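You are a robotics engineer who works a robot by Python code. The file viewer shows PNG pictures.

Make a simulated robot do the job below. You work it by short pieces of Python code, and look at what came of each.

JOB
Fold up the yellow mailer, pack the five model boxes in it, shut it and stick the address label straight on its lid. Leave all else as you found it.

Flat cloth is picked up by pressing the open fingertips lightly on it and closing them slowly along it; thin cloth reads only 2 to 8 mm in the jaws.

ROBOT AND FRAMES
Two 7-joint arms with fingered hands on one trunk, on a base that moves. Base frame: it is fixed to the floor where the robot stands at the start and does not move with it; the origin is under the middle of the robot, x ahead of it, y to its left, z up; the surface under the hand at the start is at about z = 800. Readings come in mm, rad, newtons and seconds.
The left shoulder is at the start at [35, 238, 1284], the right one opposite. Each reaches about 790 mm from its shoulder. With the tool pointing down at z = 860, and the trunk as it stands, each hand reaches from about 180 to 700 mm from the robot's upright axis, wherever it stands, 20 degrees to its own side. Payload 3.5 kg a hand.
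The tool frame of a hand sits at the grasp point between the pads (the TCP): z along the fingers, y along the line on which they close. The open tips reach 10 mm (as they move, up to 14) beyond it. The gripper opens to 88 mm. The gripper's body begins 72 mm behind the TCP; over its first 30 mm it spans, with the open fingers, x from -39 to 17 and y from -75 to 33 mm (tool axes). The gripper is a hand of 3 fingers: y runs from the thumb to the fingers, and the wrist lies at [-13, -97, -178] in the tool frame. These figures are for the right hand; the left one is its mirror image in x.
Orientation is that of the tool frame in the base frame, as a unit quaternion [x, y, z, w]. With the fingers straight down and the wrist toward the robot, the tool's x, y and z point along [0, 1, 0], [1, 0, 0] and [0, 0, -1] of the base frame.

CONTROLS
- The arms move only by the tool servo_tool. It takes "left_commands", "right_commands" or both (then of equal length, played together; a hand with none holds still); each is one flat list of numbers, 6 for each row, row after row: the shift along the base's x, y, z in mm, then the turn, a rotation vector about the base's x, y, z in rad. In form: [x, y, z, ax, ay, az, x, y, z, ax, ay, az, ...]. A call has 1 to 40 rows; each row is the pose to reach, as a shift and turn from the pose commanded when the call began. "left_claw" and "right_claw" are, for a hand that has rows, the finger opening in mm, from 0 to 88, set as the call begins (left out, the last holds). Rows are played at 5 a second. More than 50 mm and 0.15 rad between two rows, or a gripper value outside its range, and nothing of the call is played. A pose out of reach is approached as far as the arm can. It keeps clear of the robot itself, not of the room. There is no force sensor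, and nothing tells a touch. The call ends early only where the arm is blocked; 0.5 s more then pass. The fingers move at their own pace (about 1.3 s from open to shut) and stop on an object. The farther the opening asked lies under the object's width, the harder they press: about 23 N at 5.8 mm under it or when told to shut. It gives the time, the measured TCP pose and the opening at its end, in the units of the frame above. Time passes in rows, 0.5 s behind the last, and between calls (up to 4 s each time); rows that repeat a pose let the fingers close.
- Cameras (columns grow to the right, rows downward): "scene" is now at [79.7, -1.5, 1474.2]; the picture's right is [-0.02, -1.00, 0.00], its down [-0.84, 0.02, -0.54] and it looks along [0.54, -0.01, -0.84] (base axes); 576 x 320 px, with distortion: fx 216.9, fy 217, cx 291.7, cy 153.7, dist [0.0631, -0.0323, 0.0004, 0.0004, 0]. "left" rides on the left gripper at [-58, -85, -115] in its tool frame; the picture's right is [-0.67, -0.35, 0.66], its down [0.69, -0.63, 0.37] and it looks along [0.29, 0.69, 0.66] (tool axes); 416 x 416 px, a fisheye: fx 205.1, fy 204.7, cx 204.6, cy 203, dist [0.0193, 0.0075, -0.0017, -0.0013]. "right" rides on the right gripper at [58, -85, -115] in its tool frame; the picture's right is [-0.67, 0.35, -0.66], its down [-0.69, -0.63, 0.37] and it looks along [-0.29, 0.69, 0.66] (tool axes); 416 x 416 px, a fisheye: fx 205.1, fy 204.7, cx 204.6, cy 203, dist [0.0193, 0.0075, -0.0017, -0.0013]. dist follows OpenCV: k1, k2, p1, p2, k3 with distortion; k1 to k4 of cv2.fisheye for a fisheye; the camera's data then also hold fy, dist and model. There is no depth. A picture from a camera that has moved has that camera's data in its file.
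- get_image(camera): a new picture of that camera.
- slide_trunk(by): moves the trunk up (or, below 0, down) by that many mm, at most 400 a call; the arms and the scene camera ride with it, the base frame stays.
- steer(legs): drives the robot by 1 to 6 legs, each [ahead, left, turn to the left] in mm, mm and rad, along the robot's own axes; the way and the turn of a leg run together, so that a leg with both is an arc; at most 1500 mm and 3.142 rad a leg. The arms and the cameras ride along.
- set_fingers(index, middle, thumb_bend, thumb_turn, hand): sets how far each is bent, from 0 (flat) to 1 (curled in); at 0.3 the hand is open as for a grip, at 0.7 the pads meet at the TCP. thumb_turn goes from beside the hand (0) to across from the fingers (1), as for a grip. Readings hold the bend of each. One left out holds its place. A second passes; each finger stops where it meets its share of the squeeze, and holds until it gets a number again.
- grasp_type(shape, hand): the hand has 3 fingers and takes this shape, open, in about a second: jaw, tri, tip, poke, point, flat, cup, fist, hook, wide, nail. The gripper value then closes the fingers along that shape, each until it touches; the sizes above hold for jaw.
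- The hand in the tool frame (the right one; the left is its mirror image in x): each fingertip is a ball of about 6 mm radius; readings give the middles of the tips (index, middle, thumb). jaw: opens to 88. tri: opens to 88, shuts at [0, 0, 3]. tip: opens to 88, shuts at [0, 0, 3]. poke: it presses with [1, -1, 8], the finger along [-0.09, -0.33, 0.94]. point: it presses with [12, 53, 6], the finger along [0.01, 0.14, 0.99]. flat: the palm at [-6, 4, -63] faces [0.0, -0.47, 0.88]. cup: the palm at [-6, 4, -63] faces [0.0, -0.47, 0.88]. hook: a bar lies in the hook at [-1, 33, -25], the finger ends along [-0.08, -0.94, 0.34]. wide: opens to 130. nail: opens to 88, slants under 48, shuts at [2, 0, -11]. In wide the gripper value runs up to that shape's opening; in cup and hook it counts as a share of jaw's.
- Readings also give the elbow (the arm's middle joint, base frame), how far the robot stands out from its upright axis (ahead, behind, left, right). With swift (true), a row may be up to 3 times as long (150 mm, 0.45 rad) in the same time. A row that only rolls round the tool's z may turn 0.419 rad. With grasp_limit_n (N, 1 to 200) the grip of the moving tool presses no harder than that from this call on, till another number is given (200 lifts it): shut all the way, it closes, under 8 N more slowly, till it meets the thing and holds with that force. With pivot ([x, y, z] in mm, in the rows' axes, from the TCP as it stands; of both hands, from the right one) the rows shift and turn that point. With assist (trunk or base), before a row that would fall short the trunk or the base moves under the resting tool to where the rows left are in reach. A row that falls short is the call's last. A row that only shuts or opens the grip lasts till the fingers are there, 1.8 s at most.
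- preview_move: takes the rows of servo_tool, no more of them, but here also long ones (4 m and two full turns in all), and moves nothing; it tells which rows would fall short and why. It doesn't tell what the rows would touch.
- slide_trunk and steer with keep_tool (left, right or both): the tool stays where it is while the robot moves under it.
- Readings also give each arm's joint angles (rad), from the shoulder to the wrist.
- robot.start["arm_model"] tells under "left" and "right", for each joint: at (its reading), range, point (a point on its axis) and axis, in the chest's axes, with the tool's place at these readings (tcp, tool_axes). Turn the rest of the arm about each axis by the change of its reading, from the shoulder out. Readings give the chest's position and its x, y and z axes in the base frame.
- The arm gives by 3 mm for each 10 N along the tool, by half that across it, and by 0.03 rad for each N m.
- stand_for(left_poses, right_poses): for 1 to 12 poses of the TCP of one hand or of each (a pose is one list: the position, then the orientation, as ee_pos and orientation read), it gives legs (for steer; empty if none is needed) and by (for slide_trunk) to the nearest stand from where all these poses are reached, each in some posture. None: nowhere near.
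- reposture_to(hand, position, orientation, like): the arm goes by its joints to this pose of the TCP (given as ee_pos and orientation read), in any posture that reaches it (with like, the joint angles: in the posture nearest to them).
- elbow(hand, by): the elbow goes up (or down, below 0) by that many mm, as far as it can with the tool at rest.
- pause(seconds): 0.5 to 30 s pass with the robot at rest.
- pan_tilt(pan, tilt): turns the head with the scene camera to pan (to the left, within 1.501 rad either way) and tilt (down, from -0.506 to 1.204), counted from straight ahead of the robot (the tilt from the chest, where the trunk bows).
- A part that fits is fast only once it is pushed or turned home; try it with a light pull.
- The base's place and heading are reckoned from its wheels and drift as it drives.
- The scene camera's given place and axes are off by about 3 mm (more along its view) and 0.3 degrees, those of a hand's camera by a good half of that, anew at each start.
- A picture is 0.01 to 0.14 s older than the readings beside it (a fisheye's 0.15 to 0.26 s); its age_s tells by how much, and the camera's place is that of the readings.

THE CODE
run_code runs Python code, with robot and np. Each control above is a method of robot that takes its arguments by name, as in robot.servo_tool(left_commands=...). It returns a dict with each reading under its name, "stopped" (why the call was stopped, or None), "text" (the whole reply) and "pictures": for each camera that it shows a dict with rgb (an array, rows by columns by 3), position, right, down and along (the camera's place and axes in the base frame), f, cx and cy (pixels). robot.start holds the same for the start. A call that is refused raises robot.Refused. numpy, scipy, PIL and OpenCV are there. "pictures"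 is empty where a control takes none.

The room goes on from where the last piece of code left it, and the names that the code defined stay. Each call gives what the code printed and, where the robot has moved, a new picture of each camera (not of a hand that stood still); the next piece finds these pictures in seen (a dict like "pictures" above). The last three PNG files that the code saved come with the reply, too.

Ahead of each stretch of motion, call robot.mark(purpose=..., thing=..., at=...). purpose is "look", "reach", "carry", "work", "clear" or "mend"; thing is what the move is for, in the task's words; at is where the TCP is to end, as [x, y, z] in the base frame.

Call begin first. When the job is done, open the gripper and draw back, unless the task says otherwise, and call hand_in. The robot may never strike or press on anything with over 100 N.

Request:
begin()

```text
The code runs in /workdir/runs/start0.
clock: 0.0
left_ee_pos: [541.6, 81.8, 1070.8]
left_orientation: [0.707, 0.707, -0.001, -0.001]
left_grip_width: 87.6
left_shape: jaw
left_bend: [0.3, 0.3, 0.3, 0.97]
left_fingertips: [[-5.4, 48.9, 2.3], [9.1, 49.6, 2.3], [-0.3, -50.8, 1.3]]
left_joint angles: [0.953, 0.447, -0.644, 1.695, 1.138, -2.037, 1.578]
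left_elbow: [290.8, 307.0, 1135.4]
right_ee_pos: [371.1, -224.7, 1034.8]
right_orientation: [0.707, 0.707, 0.0, 0.0]
right_grip_width: 87.5
right_shape: jaw
right_bend: [0.3, 0.3, 0.3, 0.97]
right_fingertips: [[5.1, 49.8, 2.4], [-8.8, 50.7, 3.4], [0.0, -49.7, 0.5]]
right_joint angles: [0.201, -0.072, 0.082, 2.438, 0.951, -2.538, 0.934]
right_elbow: [97.9, -219.0, 983.6]
trunk travel left (down, up): [-352.0, 103.0]
robot x, y, heading: [3.0, 0.8, 0.003]
stands out: [604.0, 230.0, 381.0, 300.0]
chest position: [-18.7, 0.1, 1276.7]
chest axes: [[0.9995, 0.0, -0.0318], [0.0, 1.0, 0.0], [0.0318, 0.0, 0.9995]]
head pan, tilt: [-0.019, 0.965]
at 0 s; pictures: scene, right, left
```

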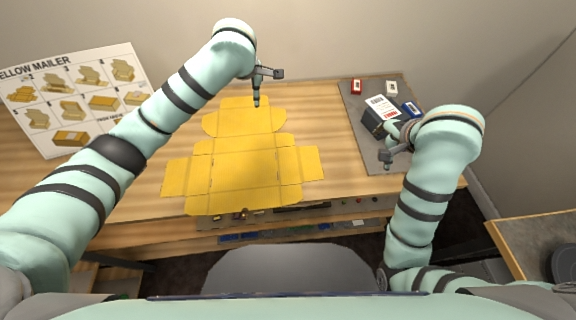

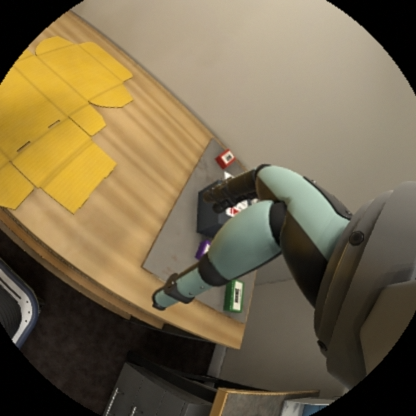

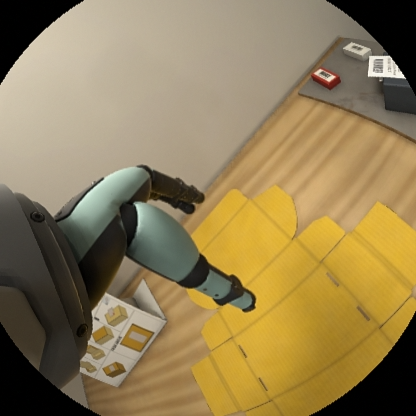

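```python
import numpy as np, cv2, os, json
from PIL import Image
print(robot.start.keys())
print(robot.start['text'] if 'text' in robot.start else '')
P=robot.start['pictures']
for k,v in P.items():
    print(k,{a:(b if a!='rgb' else b.shape) for a,b in v.items()})
def up(img,name,box=None,s=3):
    if box is not None:
        img=img[box[1]:box[3],box[0]:box[2]]
    im=cv2.resize(img,None,fx=s,fy=s,interpolation=cv2.INTER_CUBIC)
    Image.fromarray(im).save(name)
up(P['scene']['rgb'],'a.png',s=3)
up(P['scene']['rgb'],'b.png',box=(0,30,170,170),s=7)
up(P['left']['rgb'],'c.png',s=3)
print(json.dumps(robot.start['arm_model'],default=lambda o:o.tolist()))
print(os.getcwd())
```

```text
dict_keys(['stopped', 'text', 'clock', 'left_ee_pos', 'left_orientation', 'left_grip_width', 'left_shape', 'left_bend', 'left_fingertips', 'left_joint angles', 'left_elbow', 'right_ee_pos', 'right_orientation', 'right_grip_width', 'right_shape', 'right_bend', 'right_fingertips', 'right_joint angles', 'right_elbow', 'trunk travel left (down, up)', 'robot x, y, heading', 'stands out', 'chest position', 'chest axes', 'head pan, tilt', 'pictures', 'arm_model'])
clock: 0.0
left_ee_pos: [541.6, 81.8, 1070.8]
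left_orientation: [0.707, 0.707, -0.001, -0.001]
left_grip_width: 87.6
left_shape: jaw
left_bend: [0.3, 0.3, 0.3, 0.97]
left_fingertips: [[-5.4, 48.9, 2.3], [9.1, 49.6, 2.3], [-0.3, -50.8, 1.3]]
left_joint angles: [0.953, 0.447, -0.644, 1.695, 1.138, -2.037, 1.578]
left_elbow: [290.8, 307.0, 1135.4]
right_ee_pos: [371.1, -224.7, 1034.8]
right_orientation: [0.707, 0.707, 0.0, 0.0]
right_grip_width: 87.5
right_shape: jaw
right_bend: [0.3, 0.3, 0.3, 0.97]
right_fingertips: [[5.1, 49.8, 2.4], [-8.8, 50.7, 3.4], [0.0, -49.7, 0.5]]
right_joint angles: [0.201, -0.072, 0.082, 2.438, 0.951, -2.538, 0.934]
right_elbow: [97.9, -219.0, 983.6]
trunk travel left (down, up): [-352.0, 103.0]
robot x, y, heading: [3.0, 0.8, 0.003]
stands out: [604.0, 230.0, 381.0, 300.0]
chest position: [-18.7, 0.1, 1276.7]
chest axes: [[0.9995, 0.0, -0.0318], [0.0, 1.0, 0.0], [0.0318, 0.0, 0.9995]]
head pan, tilt: [-0.019, 0.965]
scene {'position': array([  79.7,   -1.5, 1474.2]), 'right': array([-1.950e-02, -9.998e-01,  6.000e-04]), 'down': array([-0.8396,  0.016 , -0.543 ]), 'along': array([ 0.5429, -0.0111, -0.8397]), 'f': 216.9, 'cx': 291.7, 'cy': 153.7, 'fy': 217.0, 'dist': array([ 0.0631, -0.0323,  0.0004,  0.0004,  0.    ]), 'model': 'radial', 'age_s': 0.042, 'rgb': (320, 576, 3)}
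right {'position': array([ 286.3, -168.4, 1149.5]), 'right': array([ 0.3506, -0.6701,  0.6542]), 'down': array([-0.6307, -0.6854, -0.3641]), 'along': array([ 0.6924, -0.2849, -0.6629]), 'f': 205.1, 'cx': 204.6, 'cy': 203.0, 'fy': 204.7, 'dist': array([ 0.0193,  0.0075, -0.0017, -0.0013]), 'model': 'fisheye', 'age_s': 0.183, 'rgb': (416, 416, 3)}
left {'position': array([ 455.3,   21.5, 1184.2]), 'right': array([-0.349 , -0.6693, -0.6558]), 'down': array([-0.6308,  0.6854, -0.3637]), 'along': array([ 0.6929,  0.2868, -0.6615]), 'f': 205.1, 'cx': 204.6, 'cy': 203.0, 'fy': 204.7, 'dist': array([ 0.0193,  0.0075, -0.0017, -0.0013]), 'model': 'fisheye', 'age_s': 0.173, 'rgb': (416, 416, 3)}
{"left": {"at": [0.95243, 0.44715, -0.64368, 1.69524, 1.13865, -2.03732, 1.57725], "range": [[-1.15192, 2.96706], [-0.40143, 2.56563], [-2.56563, 2.56563], [0.03491, 2.51327], [-2.86234, 2.86234], [-2.86234, 2.86234], [-3.00197, 3.00197]], "point": [[37.4, 173.0, 1.1], [53.6, 238.0, 9.2], [126.5, 265.9, -36.3], [312.1, 309.7, -130.7], [376.5, 244.8, -101.7], [460.1, 93.7, -12.5], [494.6, 93.7, -55.3]], "axis": [[0.0006, -0.9553, -0.2955], [0.5781, -0.2408, 0.7796], [-0.8071, -0.3096, 0.5028], [-0.2507, -0.5913, -0.7665], [-0.4302, 0.7774, -0.4589], [-0.988, 0.0055, -0.1542], [-0.6278, 0.0, 0.7784]], "slides": [false, false, false, false, false, false, false], "tcp": [562.8, 81.0, -187.0], "tool_axes": [[0.0, 1.0, -0.0001], [0.9995, 0.0, 0.0329], [0.0329, -0.0001, -0.9995]]}, "right": {"at": [0.20141, -0.07208, 0.08203, 2.4377, 0.95103, -2.53701, 0.93375], "range": [[-1.15192, 2.96706], [-0.40143, 2.56563], [-2.56563, 2.56563], [0.03491, 2.51327], [-2.86234, 2.86234], [-2.86234, 2.86234], [-3.00197, 3.00197]], "point": [[37.4, -173.0, 1.1], [41.4, -240.2, 1.5], [58.4, -233.2, -86.9], [126.4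, -217.5, -287.9], [196.6, -223.3, -222.7], [292.2, -237.7, -54.1], [326.7, -237.7, -96.9]], "axis": [[-0.0006, -0.9553, 0.2955], [-0.9794, -0.0591, -0.1931], [0.1883, 0.0776, -0.979], [-0.0077, -0.9967, -0.0805], [0.492, -0.0738, 0.8674], [0.8558, -0.5151, 0.0473], [0.6274, 0.0, -0.7787]], "slides": [false, false, false, false, false, false, false], "tcp": [394.8, -225.0, -228.7], "tool_axes": [[0.0, 1.0, 0.0], [0.9995, 0.0, 0.0325], [0.0325, 0.0, -0.9995]]}}
/workdir/runs/start0
at 0 s; pictures: a.png, b.png, c.png
```

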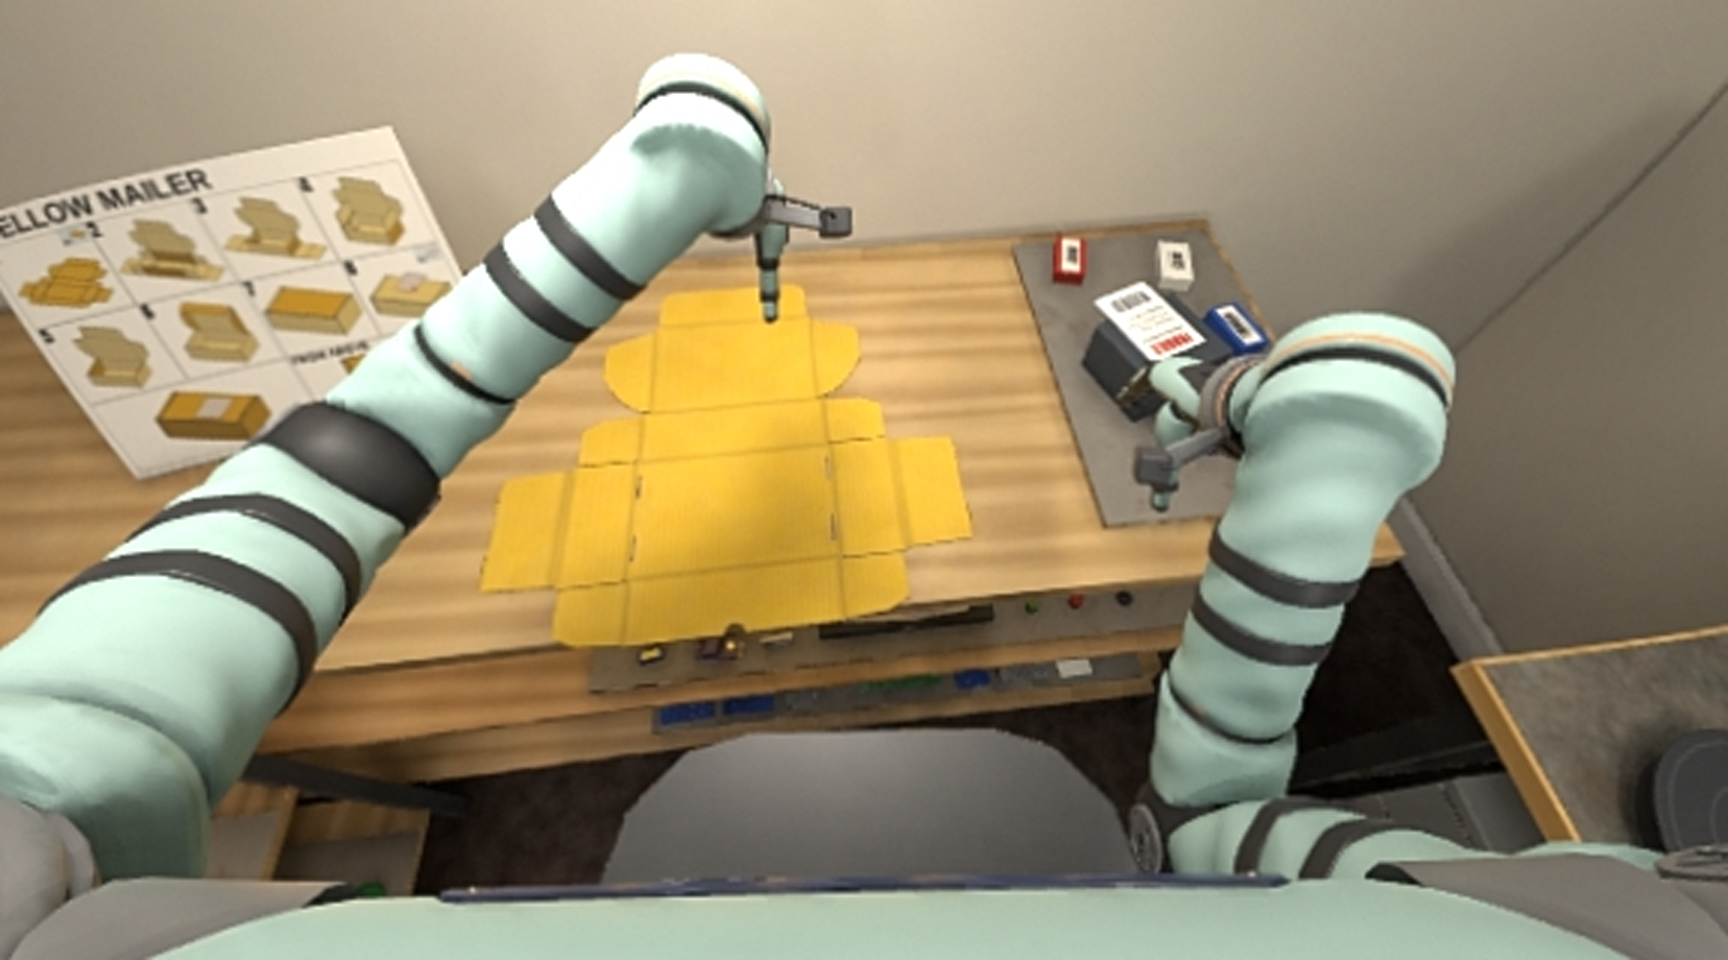

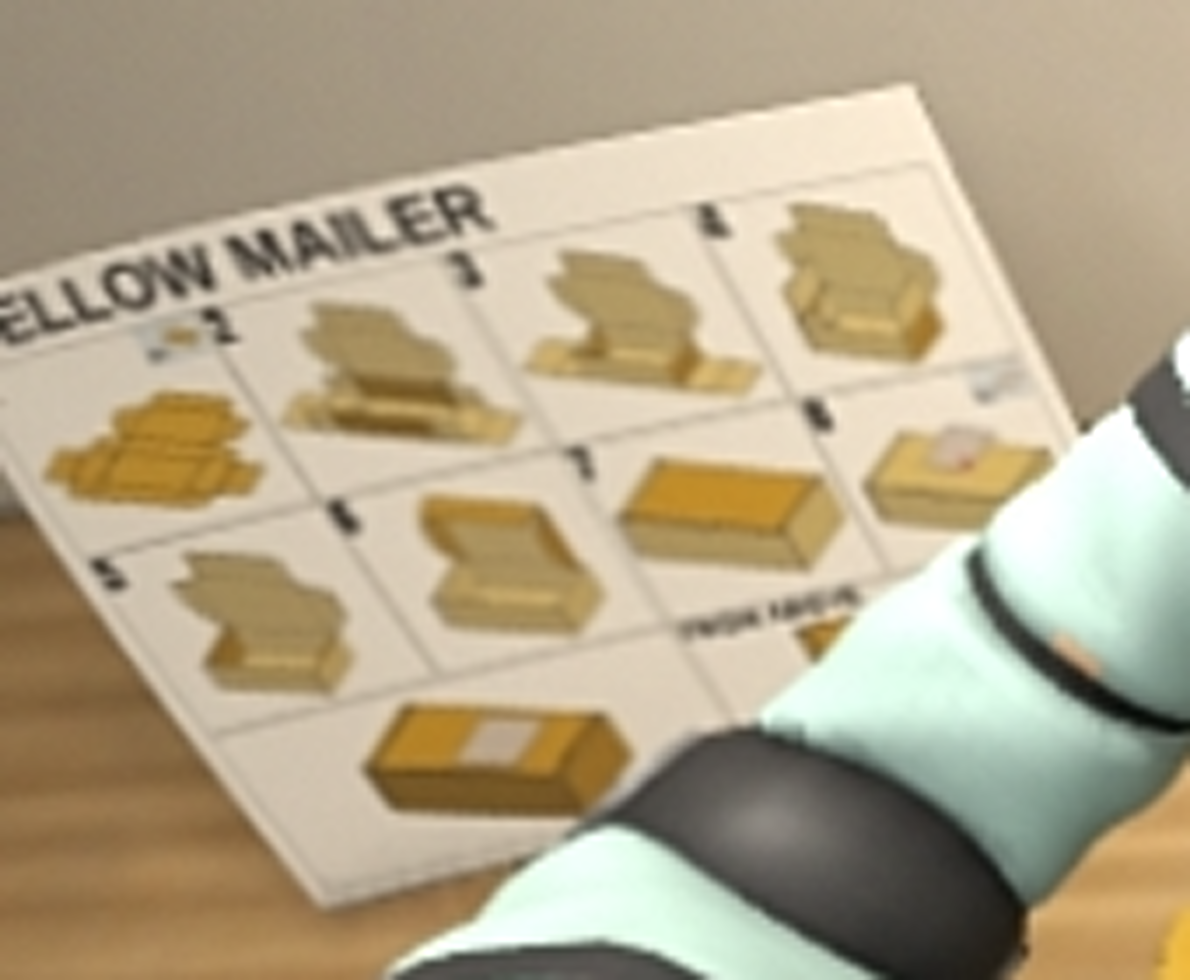

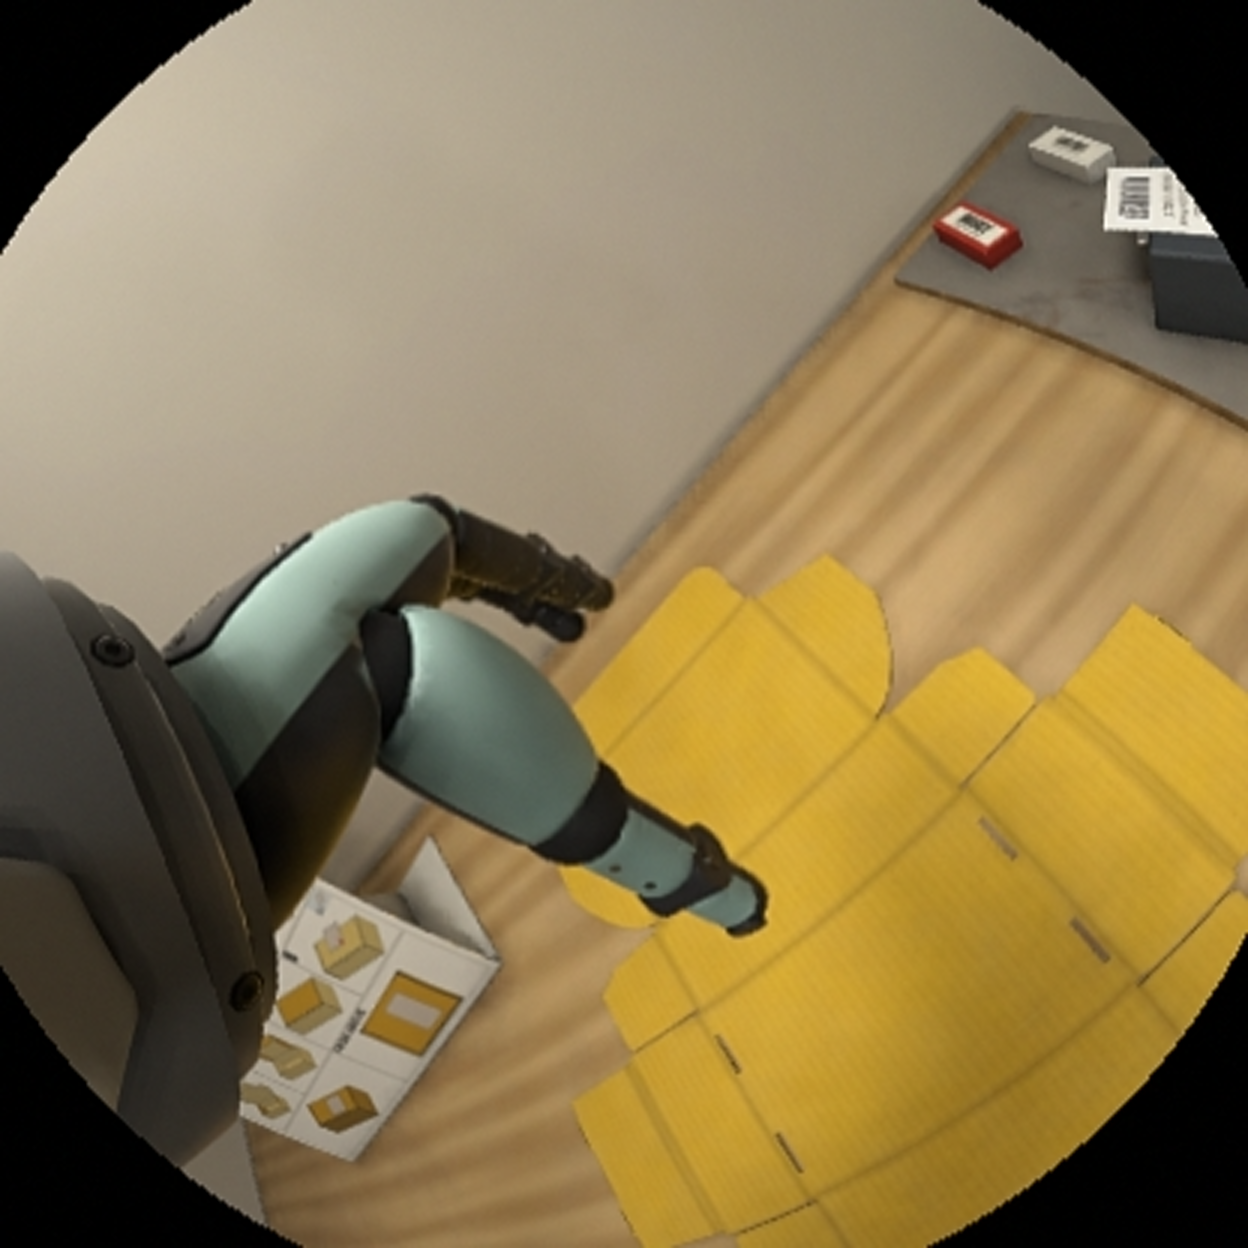

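```python
from scipy.spatial.transform import Rotation as Rot
def proj(cam,pts):
    pts=np.asarray(pts,float); sh=pts.shape[:-1]; p=pts.reshape(-1,3)-cam['position']
    x=p@cam['right']; y=p@cam['down']; z=p@cam['along']
    d=cam['dist']
    if cam['model']=='fisheye':
        r=np.hypot(x,y); th=np.arctan2(r,z)
        td=th*(1+d[0]*th**2+d[1]*th**4+d[2]*th**6+d[3]*th**8)
        s=td/np.maximum(r,1e-9); u=cam['f']*x*s+cam['cx']; v=cam['fy']*y*s+cam['cy']
        u[th>1.45]=-1e4
    else:
        z=np.maximum(z,1e-6)
        a=x/z;b=y/z;r2=a*a+b*b
        k=1+d[0]*r2+d[1]*r2**2+d[4]*r2**3
        a2=a*k+2*d[2]*a*b+d[3]*(r2+2*a*a); b2=b*k+d[2]*(r2+2*b*b)+2*d[3]*a*b
        u=cam['f']*a2+cam['cx']; v=cam['fy']*b2+cam['cy']
        u[r2>2.9]=-1e4
    return np.stack([u,v],-1).reshape(sh+(2,))
def ray(cam,uv):
    K=np.array([[cam['f'],0,cam['cx']],[0,cam['fy'],cam['cy']],[0,0,1]])
    if cam['model']=='fisheye':
        a=(uv[0]-cam['cx'])/cam['f']; b=(uv[1]-cam['cy'])/cam['fy']; td=np.hypot(a,b); th=td; d=cam['dist']
        for i in range(30): th=td/(1+d[0]*th**2+d[1]*th**4+d[2]*th**6+d[3]*th**8)
        v=np.array([a/td*np.sin(th),b/td*np.sin(th),np.cos(th)])
    else:
        n=cv2.undistortPointsIter(np.array([[uv]],float),K,np.array(cam['dist']),None,None,(3,100,1e-9))[0,0]
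        v=np.array([n[0],n[1],1])
    w=v[0]*cam['right']+v[1]*cam['down']+v[2]*cam['along']
    return w/np.linalg.norm(w)
def onz(cam,uv,z=800):
    r=ray(cam,uv); t=(z-cam['position'][2])/r[2]; return cam['position']+t*r
def tri(*obs):
    A=np.zeros((3,3));b=np.zeros(3)
    for cam,uv in obs:
        r=ray(cam,uv); M=np.eye(3)-np.outer(r,r); A+=M; b+=M@cam['position']
    p=np.linalg.solve(A,b)
    res=[float(np.linalg.norm(np.cross(ray(c,uv),p-c['position']))) for c,uv in obs]
    return p,np.round(res,1)
def ortho(cam,name,xr=(200,800),yr=(-300,450),z=800,s=2,grid=50,ret=False):
    xs=np.arange(xr[1],xr[0],-1/s); ys=np.arange(yr[1],yr[0],-1/s)
    X,Y=np.meshgrid(xs,ys,indexing='ij')
    uv=proj(cam,np.stack([X,Y,np.full_like(X,z)],-1)).astype(np.float32)
    im=cv2.remap(cam['rgb'],uv[...,0],uv[...,1],cv2.INTER_CUBIC)
    if ret: return im
    if grid:
        for x in range(int(np.ceil(xr[0]/grid))*grid,xr[1]+1,grid):
            for y in range(int(np.ceil(yr[0]/grid))*grid,yr[1]+1,grid):
                c=(int((yr[1]-y)*s),int((xr[1]-x)*s)); cv2.drawMarker(im,c,(0,0,255),cv2.MARKER_CROSS,8,1)
            cv2.putText(im,str(x),(2,int((xr[1]-x)*s)+4),0,0.45,(255,0,0),1)
        for y in range(int(np.ceil(yr[0]/grid))*grid,yr[1]+1,grid):
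            cv2.putText(im,str(y),(int((yr[1]-y)*s)-12,14),0,0.45,(255,0,0),1)
    Image.fromarray(im).save(name)
P0=P
ortho(P['scene'],'a.png',xr=(200,800),yr=(-250,420))
ortho(P['left'],'b.png',xr=(200,800),yr=(-250,420))
ortho(P['right'],'c.png',xr=(200,800),yr=(-250,420))
```

```text
at 0 s; pictures: a.png, b.png, c.png
```

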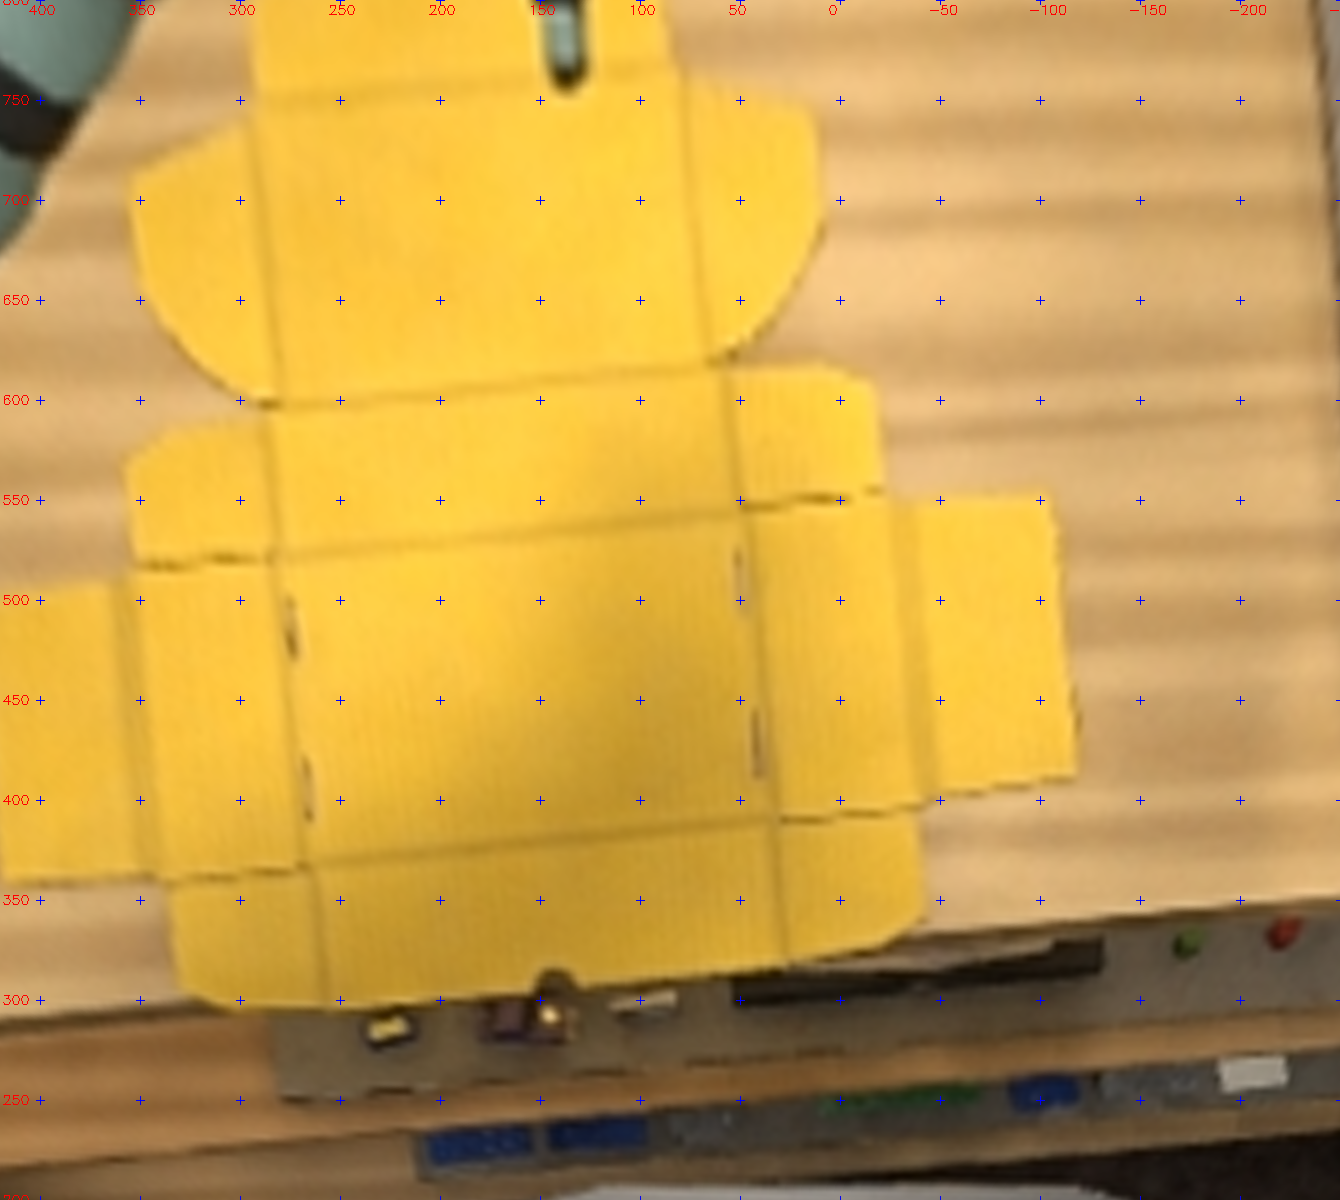

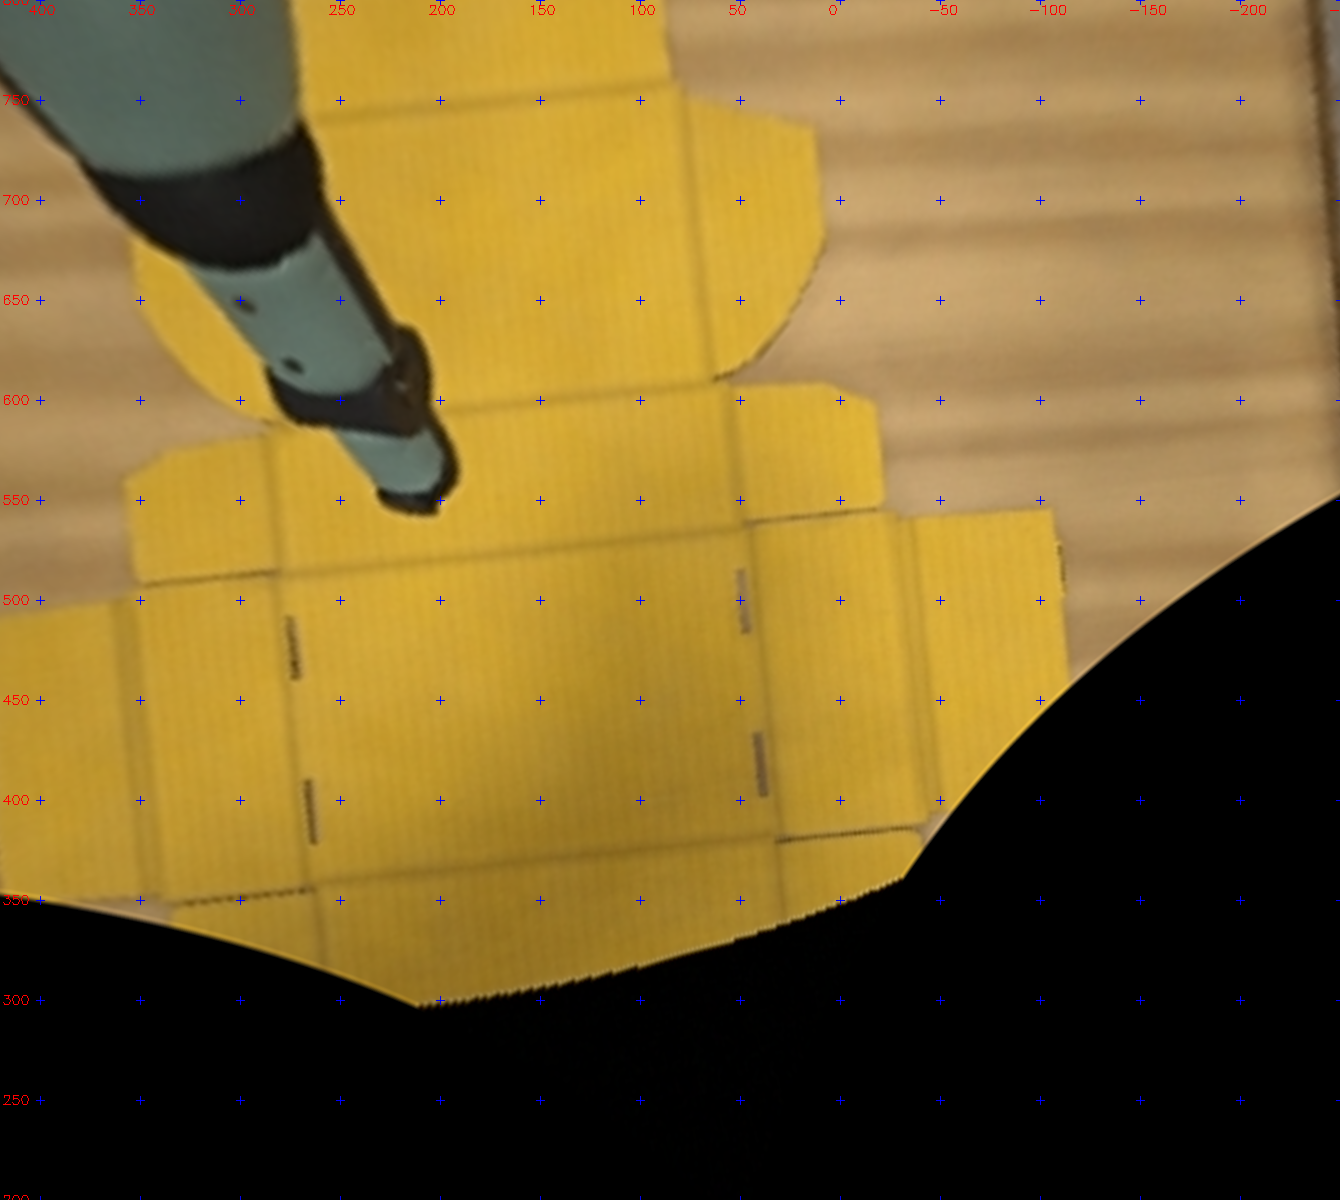

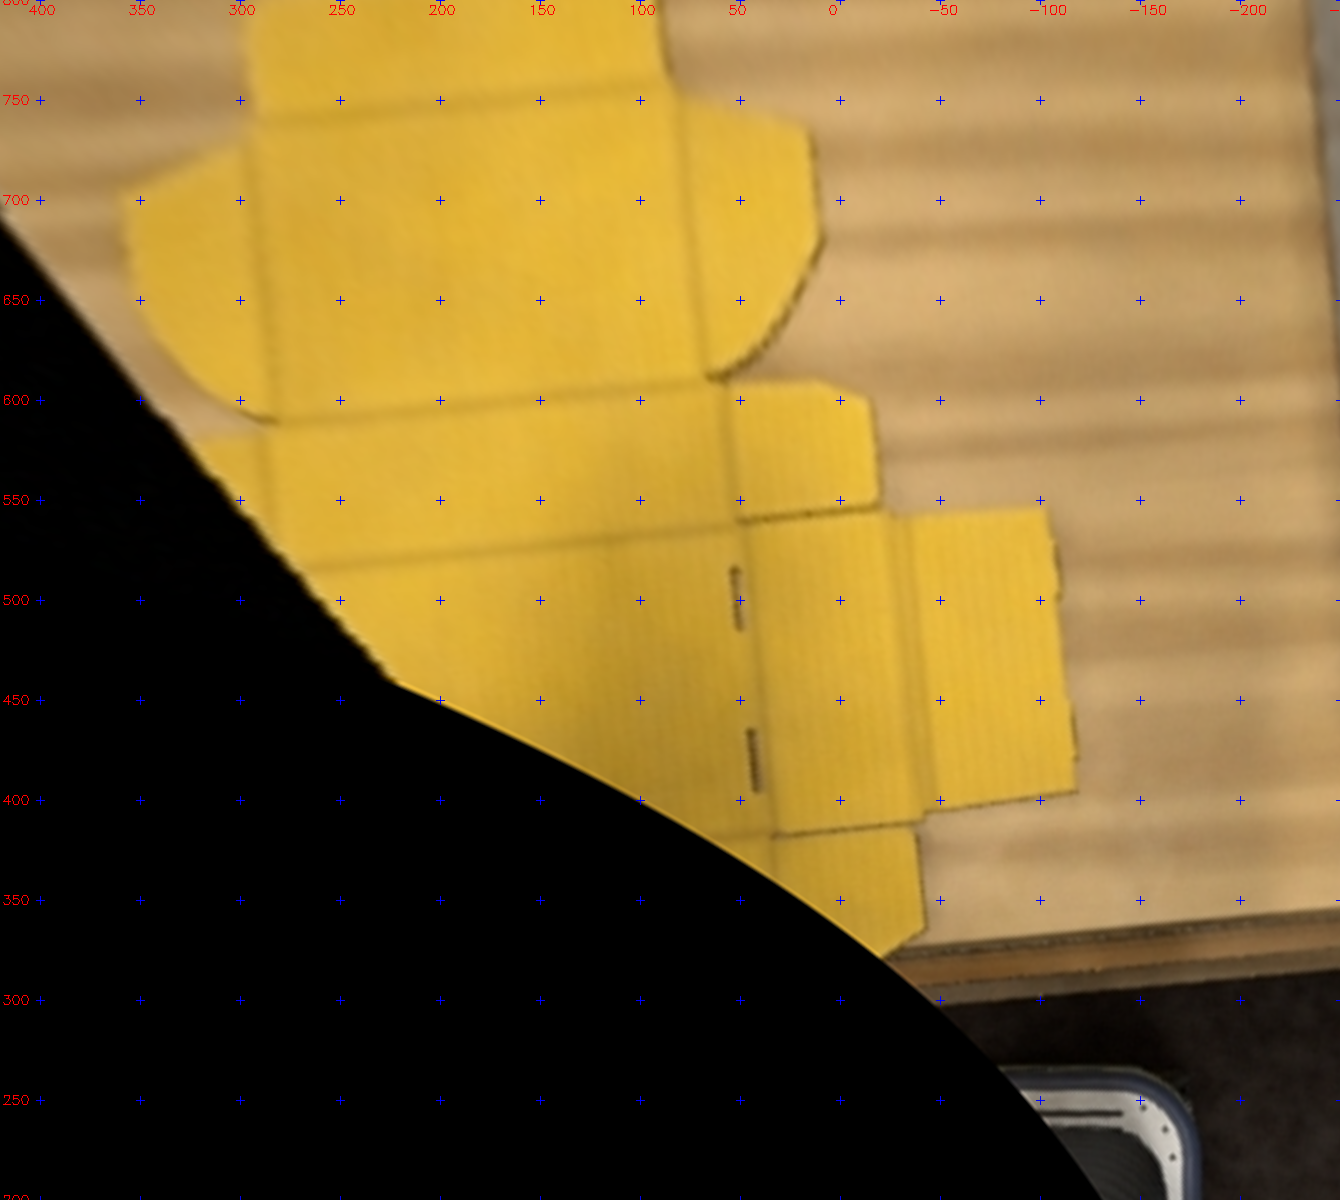

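```python
S,L,Rr=P['scene'],P['left'],P['right']
c3=lambda a,b:((a+.5)/3-.5,(b+.5)/3-.5)
print('sheet BL',tri((S,c3(137,478)),(L,c3(355,1160))))
print('BR on z800',onz(L,c3(500,962),802), onz(L,c3(430,837),802))
up(Rr['rgb'],'a.png',s=3)
up(L['rgb'],'b.png',box=(70,270,190,400),s=9)
up(S['rgb'],'c.png',box=(330,60,480,190),s=8)
```

```text
sheet BL (array([498.04103552, 841.86855779, 812.80344196]), array([4., 4.]))
BR on z800 [635.49476377 460.72976922 802.        ] [812.07977953 520.86230161 802.        ]
at 0 s; pictures: a.png, b.png, c.png
```

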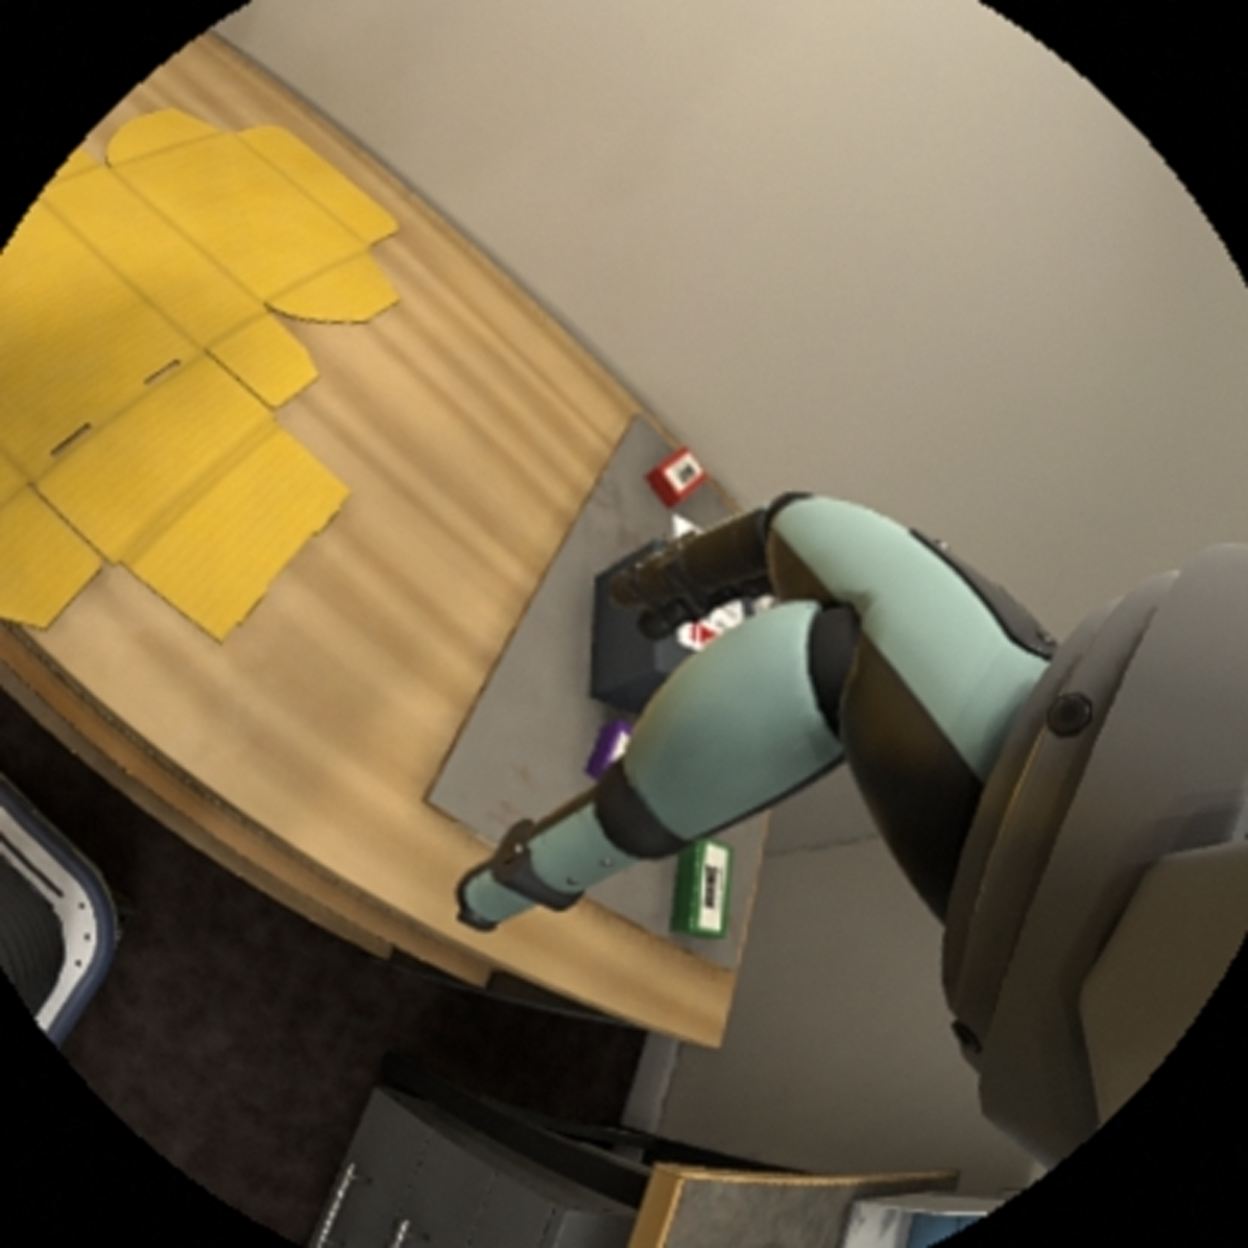

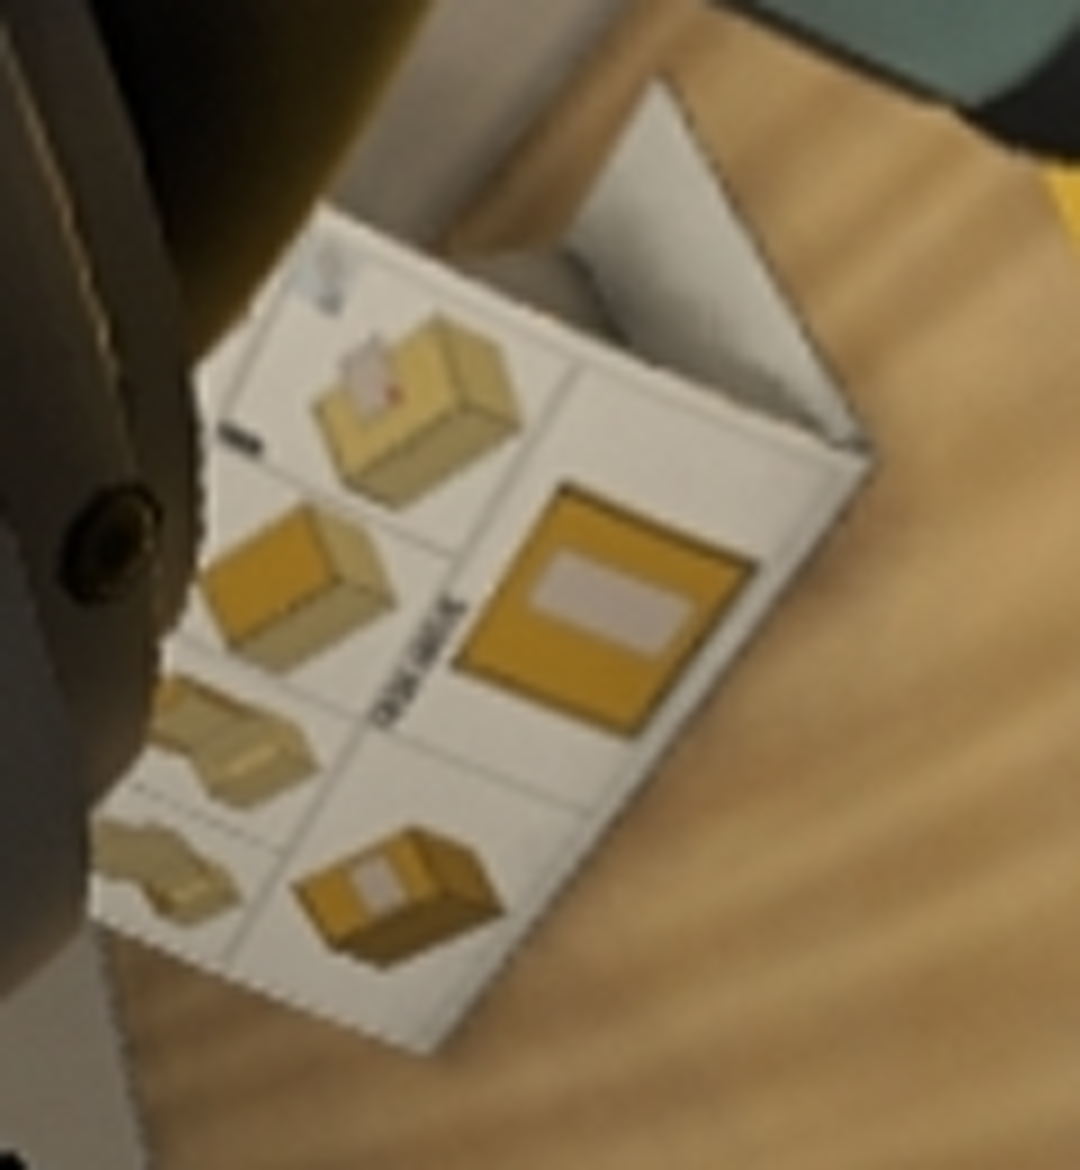

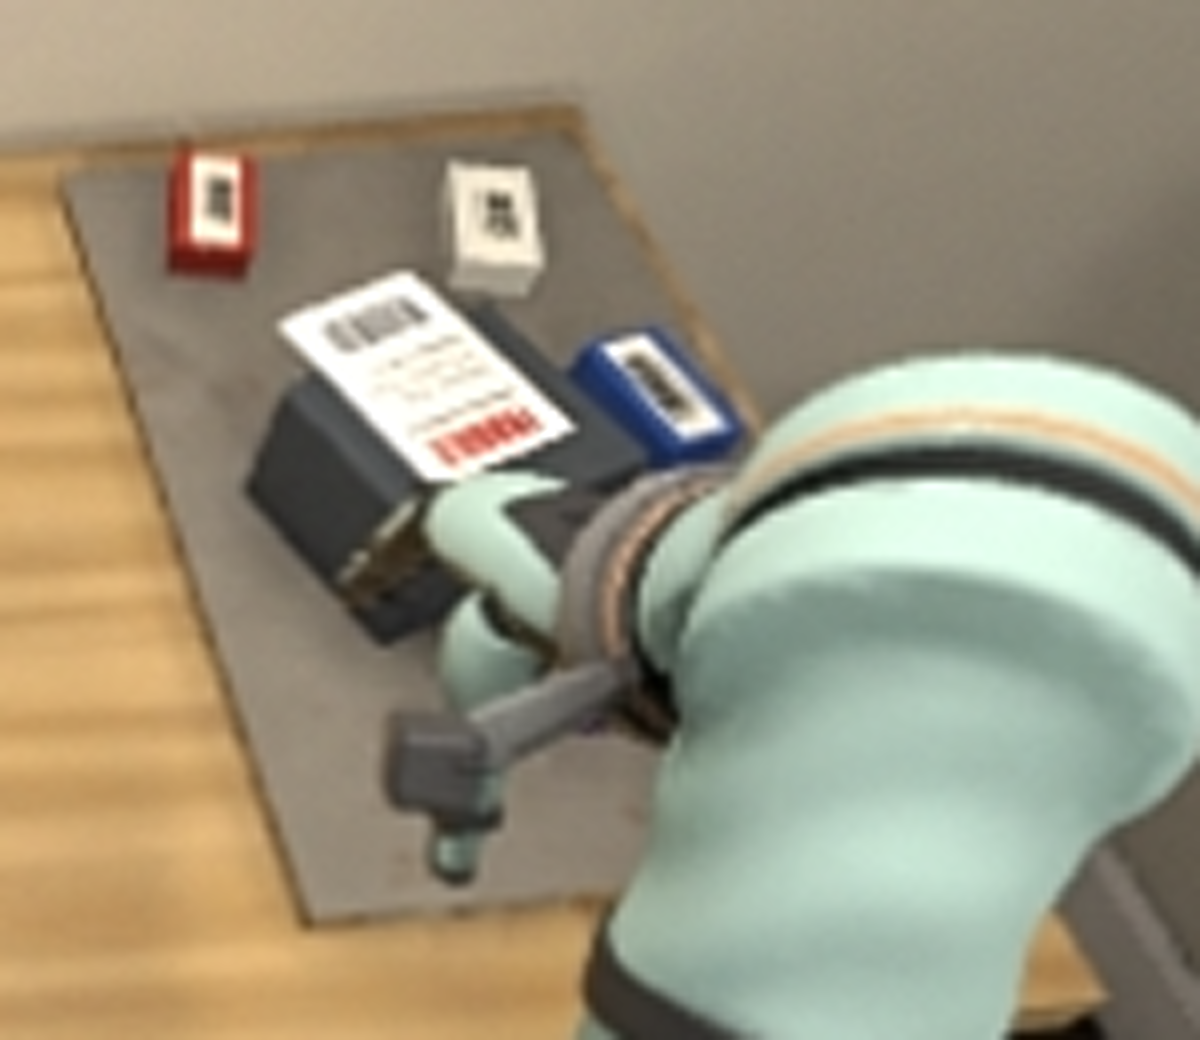

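```python
from scipy.optimize import least_squares
# compare the two hand cameras' orthos by correlation at several heights
def shift_between(c1,c2,z,xr,yr,s=2):
    a=ortho(c1,'',xr,yr,z,s,ret=True).astype(np.float32)[...,1]; b=ortho(c2,'',xr,yr,z,s,ret=True).astype(np.float32)[...,1]
    hp=lambda i:cv2.GaussianBlur(i,(0,0),2)-cv2.GaussianBlur(i,(0,0),10)
    a,b=hp(a),hp(b); m=30
    r=cv2.matchTemplate(a,b[m:-m,m:-m],cv2.TM_CCOEFF_NORMED); _,mx,_,loc=cv2.minMaxLoc(r)
    return (-(loc[1]-m)/s,-(loc[0]-m)/s,round(mx,2))
for z in (796,800,804,808):
    print(z,'L-R',shift_between(L,Rr,z,(470,640),(-60,110)),'S-L',shift_between(S,L,z,(470,640),(-60,110)),'S-L left',shift_between(S,L,z,(360,530),(240,380)))
ortho(S,'a.png',xr=(330,900),yr=(-620,-180),z=825)
ortho(Rr,'b.png',xr=(330,900),yr=(-620,-180),z=825)
ortho(L,'c.png',xr=(330,900),yr=(-620,-180),z=825)
print('label corner far-left',tri((S,(330+(279+.5)/8-.5,60+(323+.5)/8-.5)),(L,c3(1105,230))))
print('label corner far-right',tri((S,(330+(408+.5)/8-.5,60+(270+.5)/8-.5)),(L,c3(1108,169))))
print('red top',tri((S,(330+(216+.5)/8-.5,60+(197+.5)/8-.5)),(L,c3(977,225)),(Rr,c3(683,470))))
print('white top',tri((S,(330+(498+.5)/8-.5,60+(213+.5)/8-.5)),(L,c3(1071,145))))
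```

```text
796 L-R (-3.0, -5.0, 0.89) S-L (10.5, 1.0, 0.79) S-L left (11.0, 0.0, 0.79)
800 L-R (-1.0, -3.0, 0.89) S-L (8.5, 1.0, 0.79) S-L left (9.0, 1.0, 0.8)
804 L-R (1.0, -0.5, 0.88) S-L (7.0, 1.0, 0.78) S-L left (7.0, 2.0, 0.8)
808 L-R (3.5, 1.5, 0.88) S-L (5.0, 1.0, 0.77) S-L left (5.0, 3.0, 0.81)
label corner far-left (array([ 686.91729582, -285.18716784,  891.88372323]), array([3.6, 3.6]))
label corner far-right (array([ 722.88392181, -354.4489573 ,  889.75313211]), array([3.5, 3.5]))
red top (array([ 834.34221609, -295.1848911 ,  838.96167294]), array([6.4, 3.3, 3.7]))
white top (array([ 823.66486034, -444.30383802,  836.4994414 ]), array([3.7, 3.7]))
at 0 s; pictures: a.png, b.png, c.png
```

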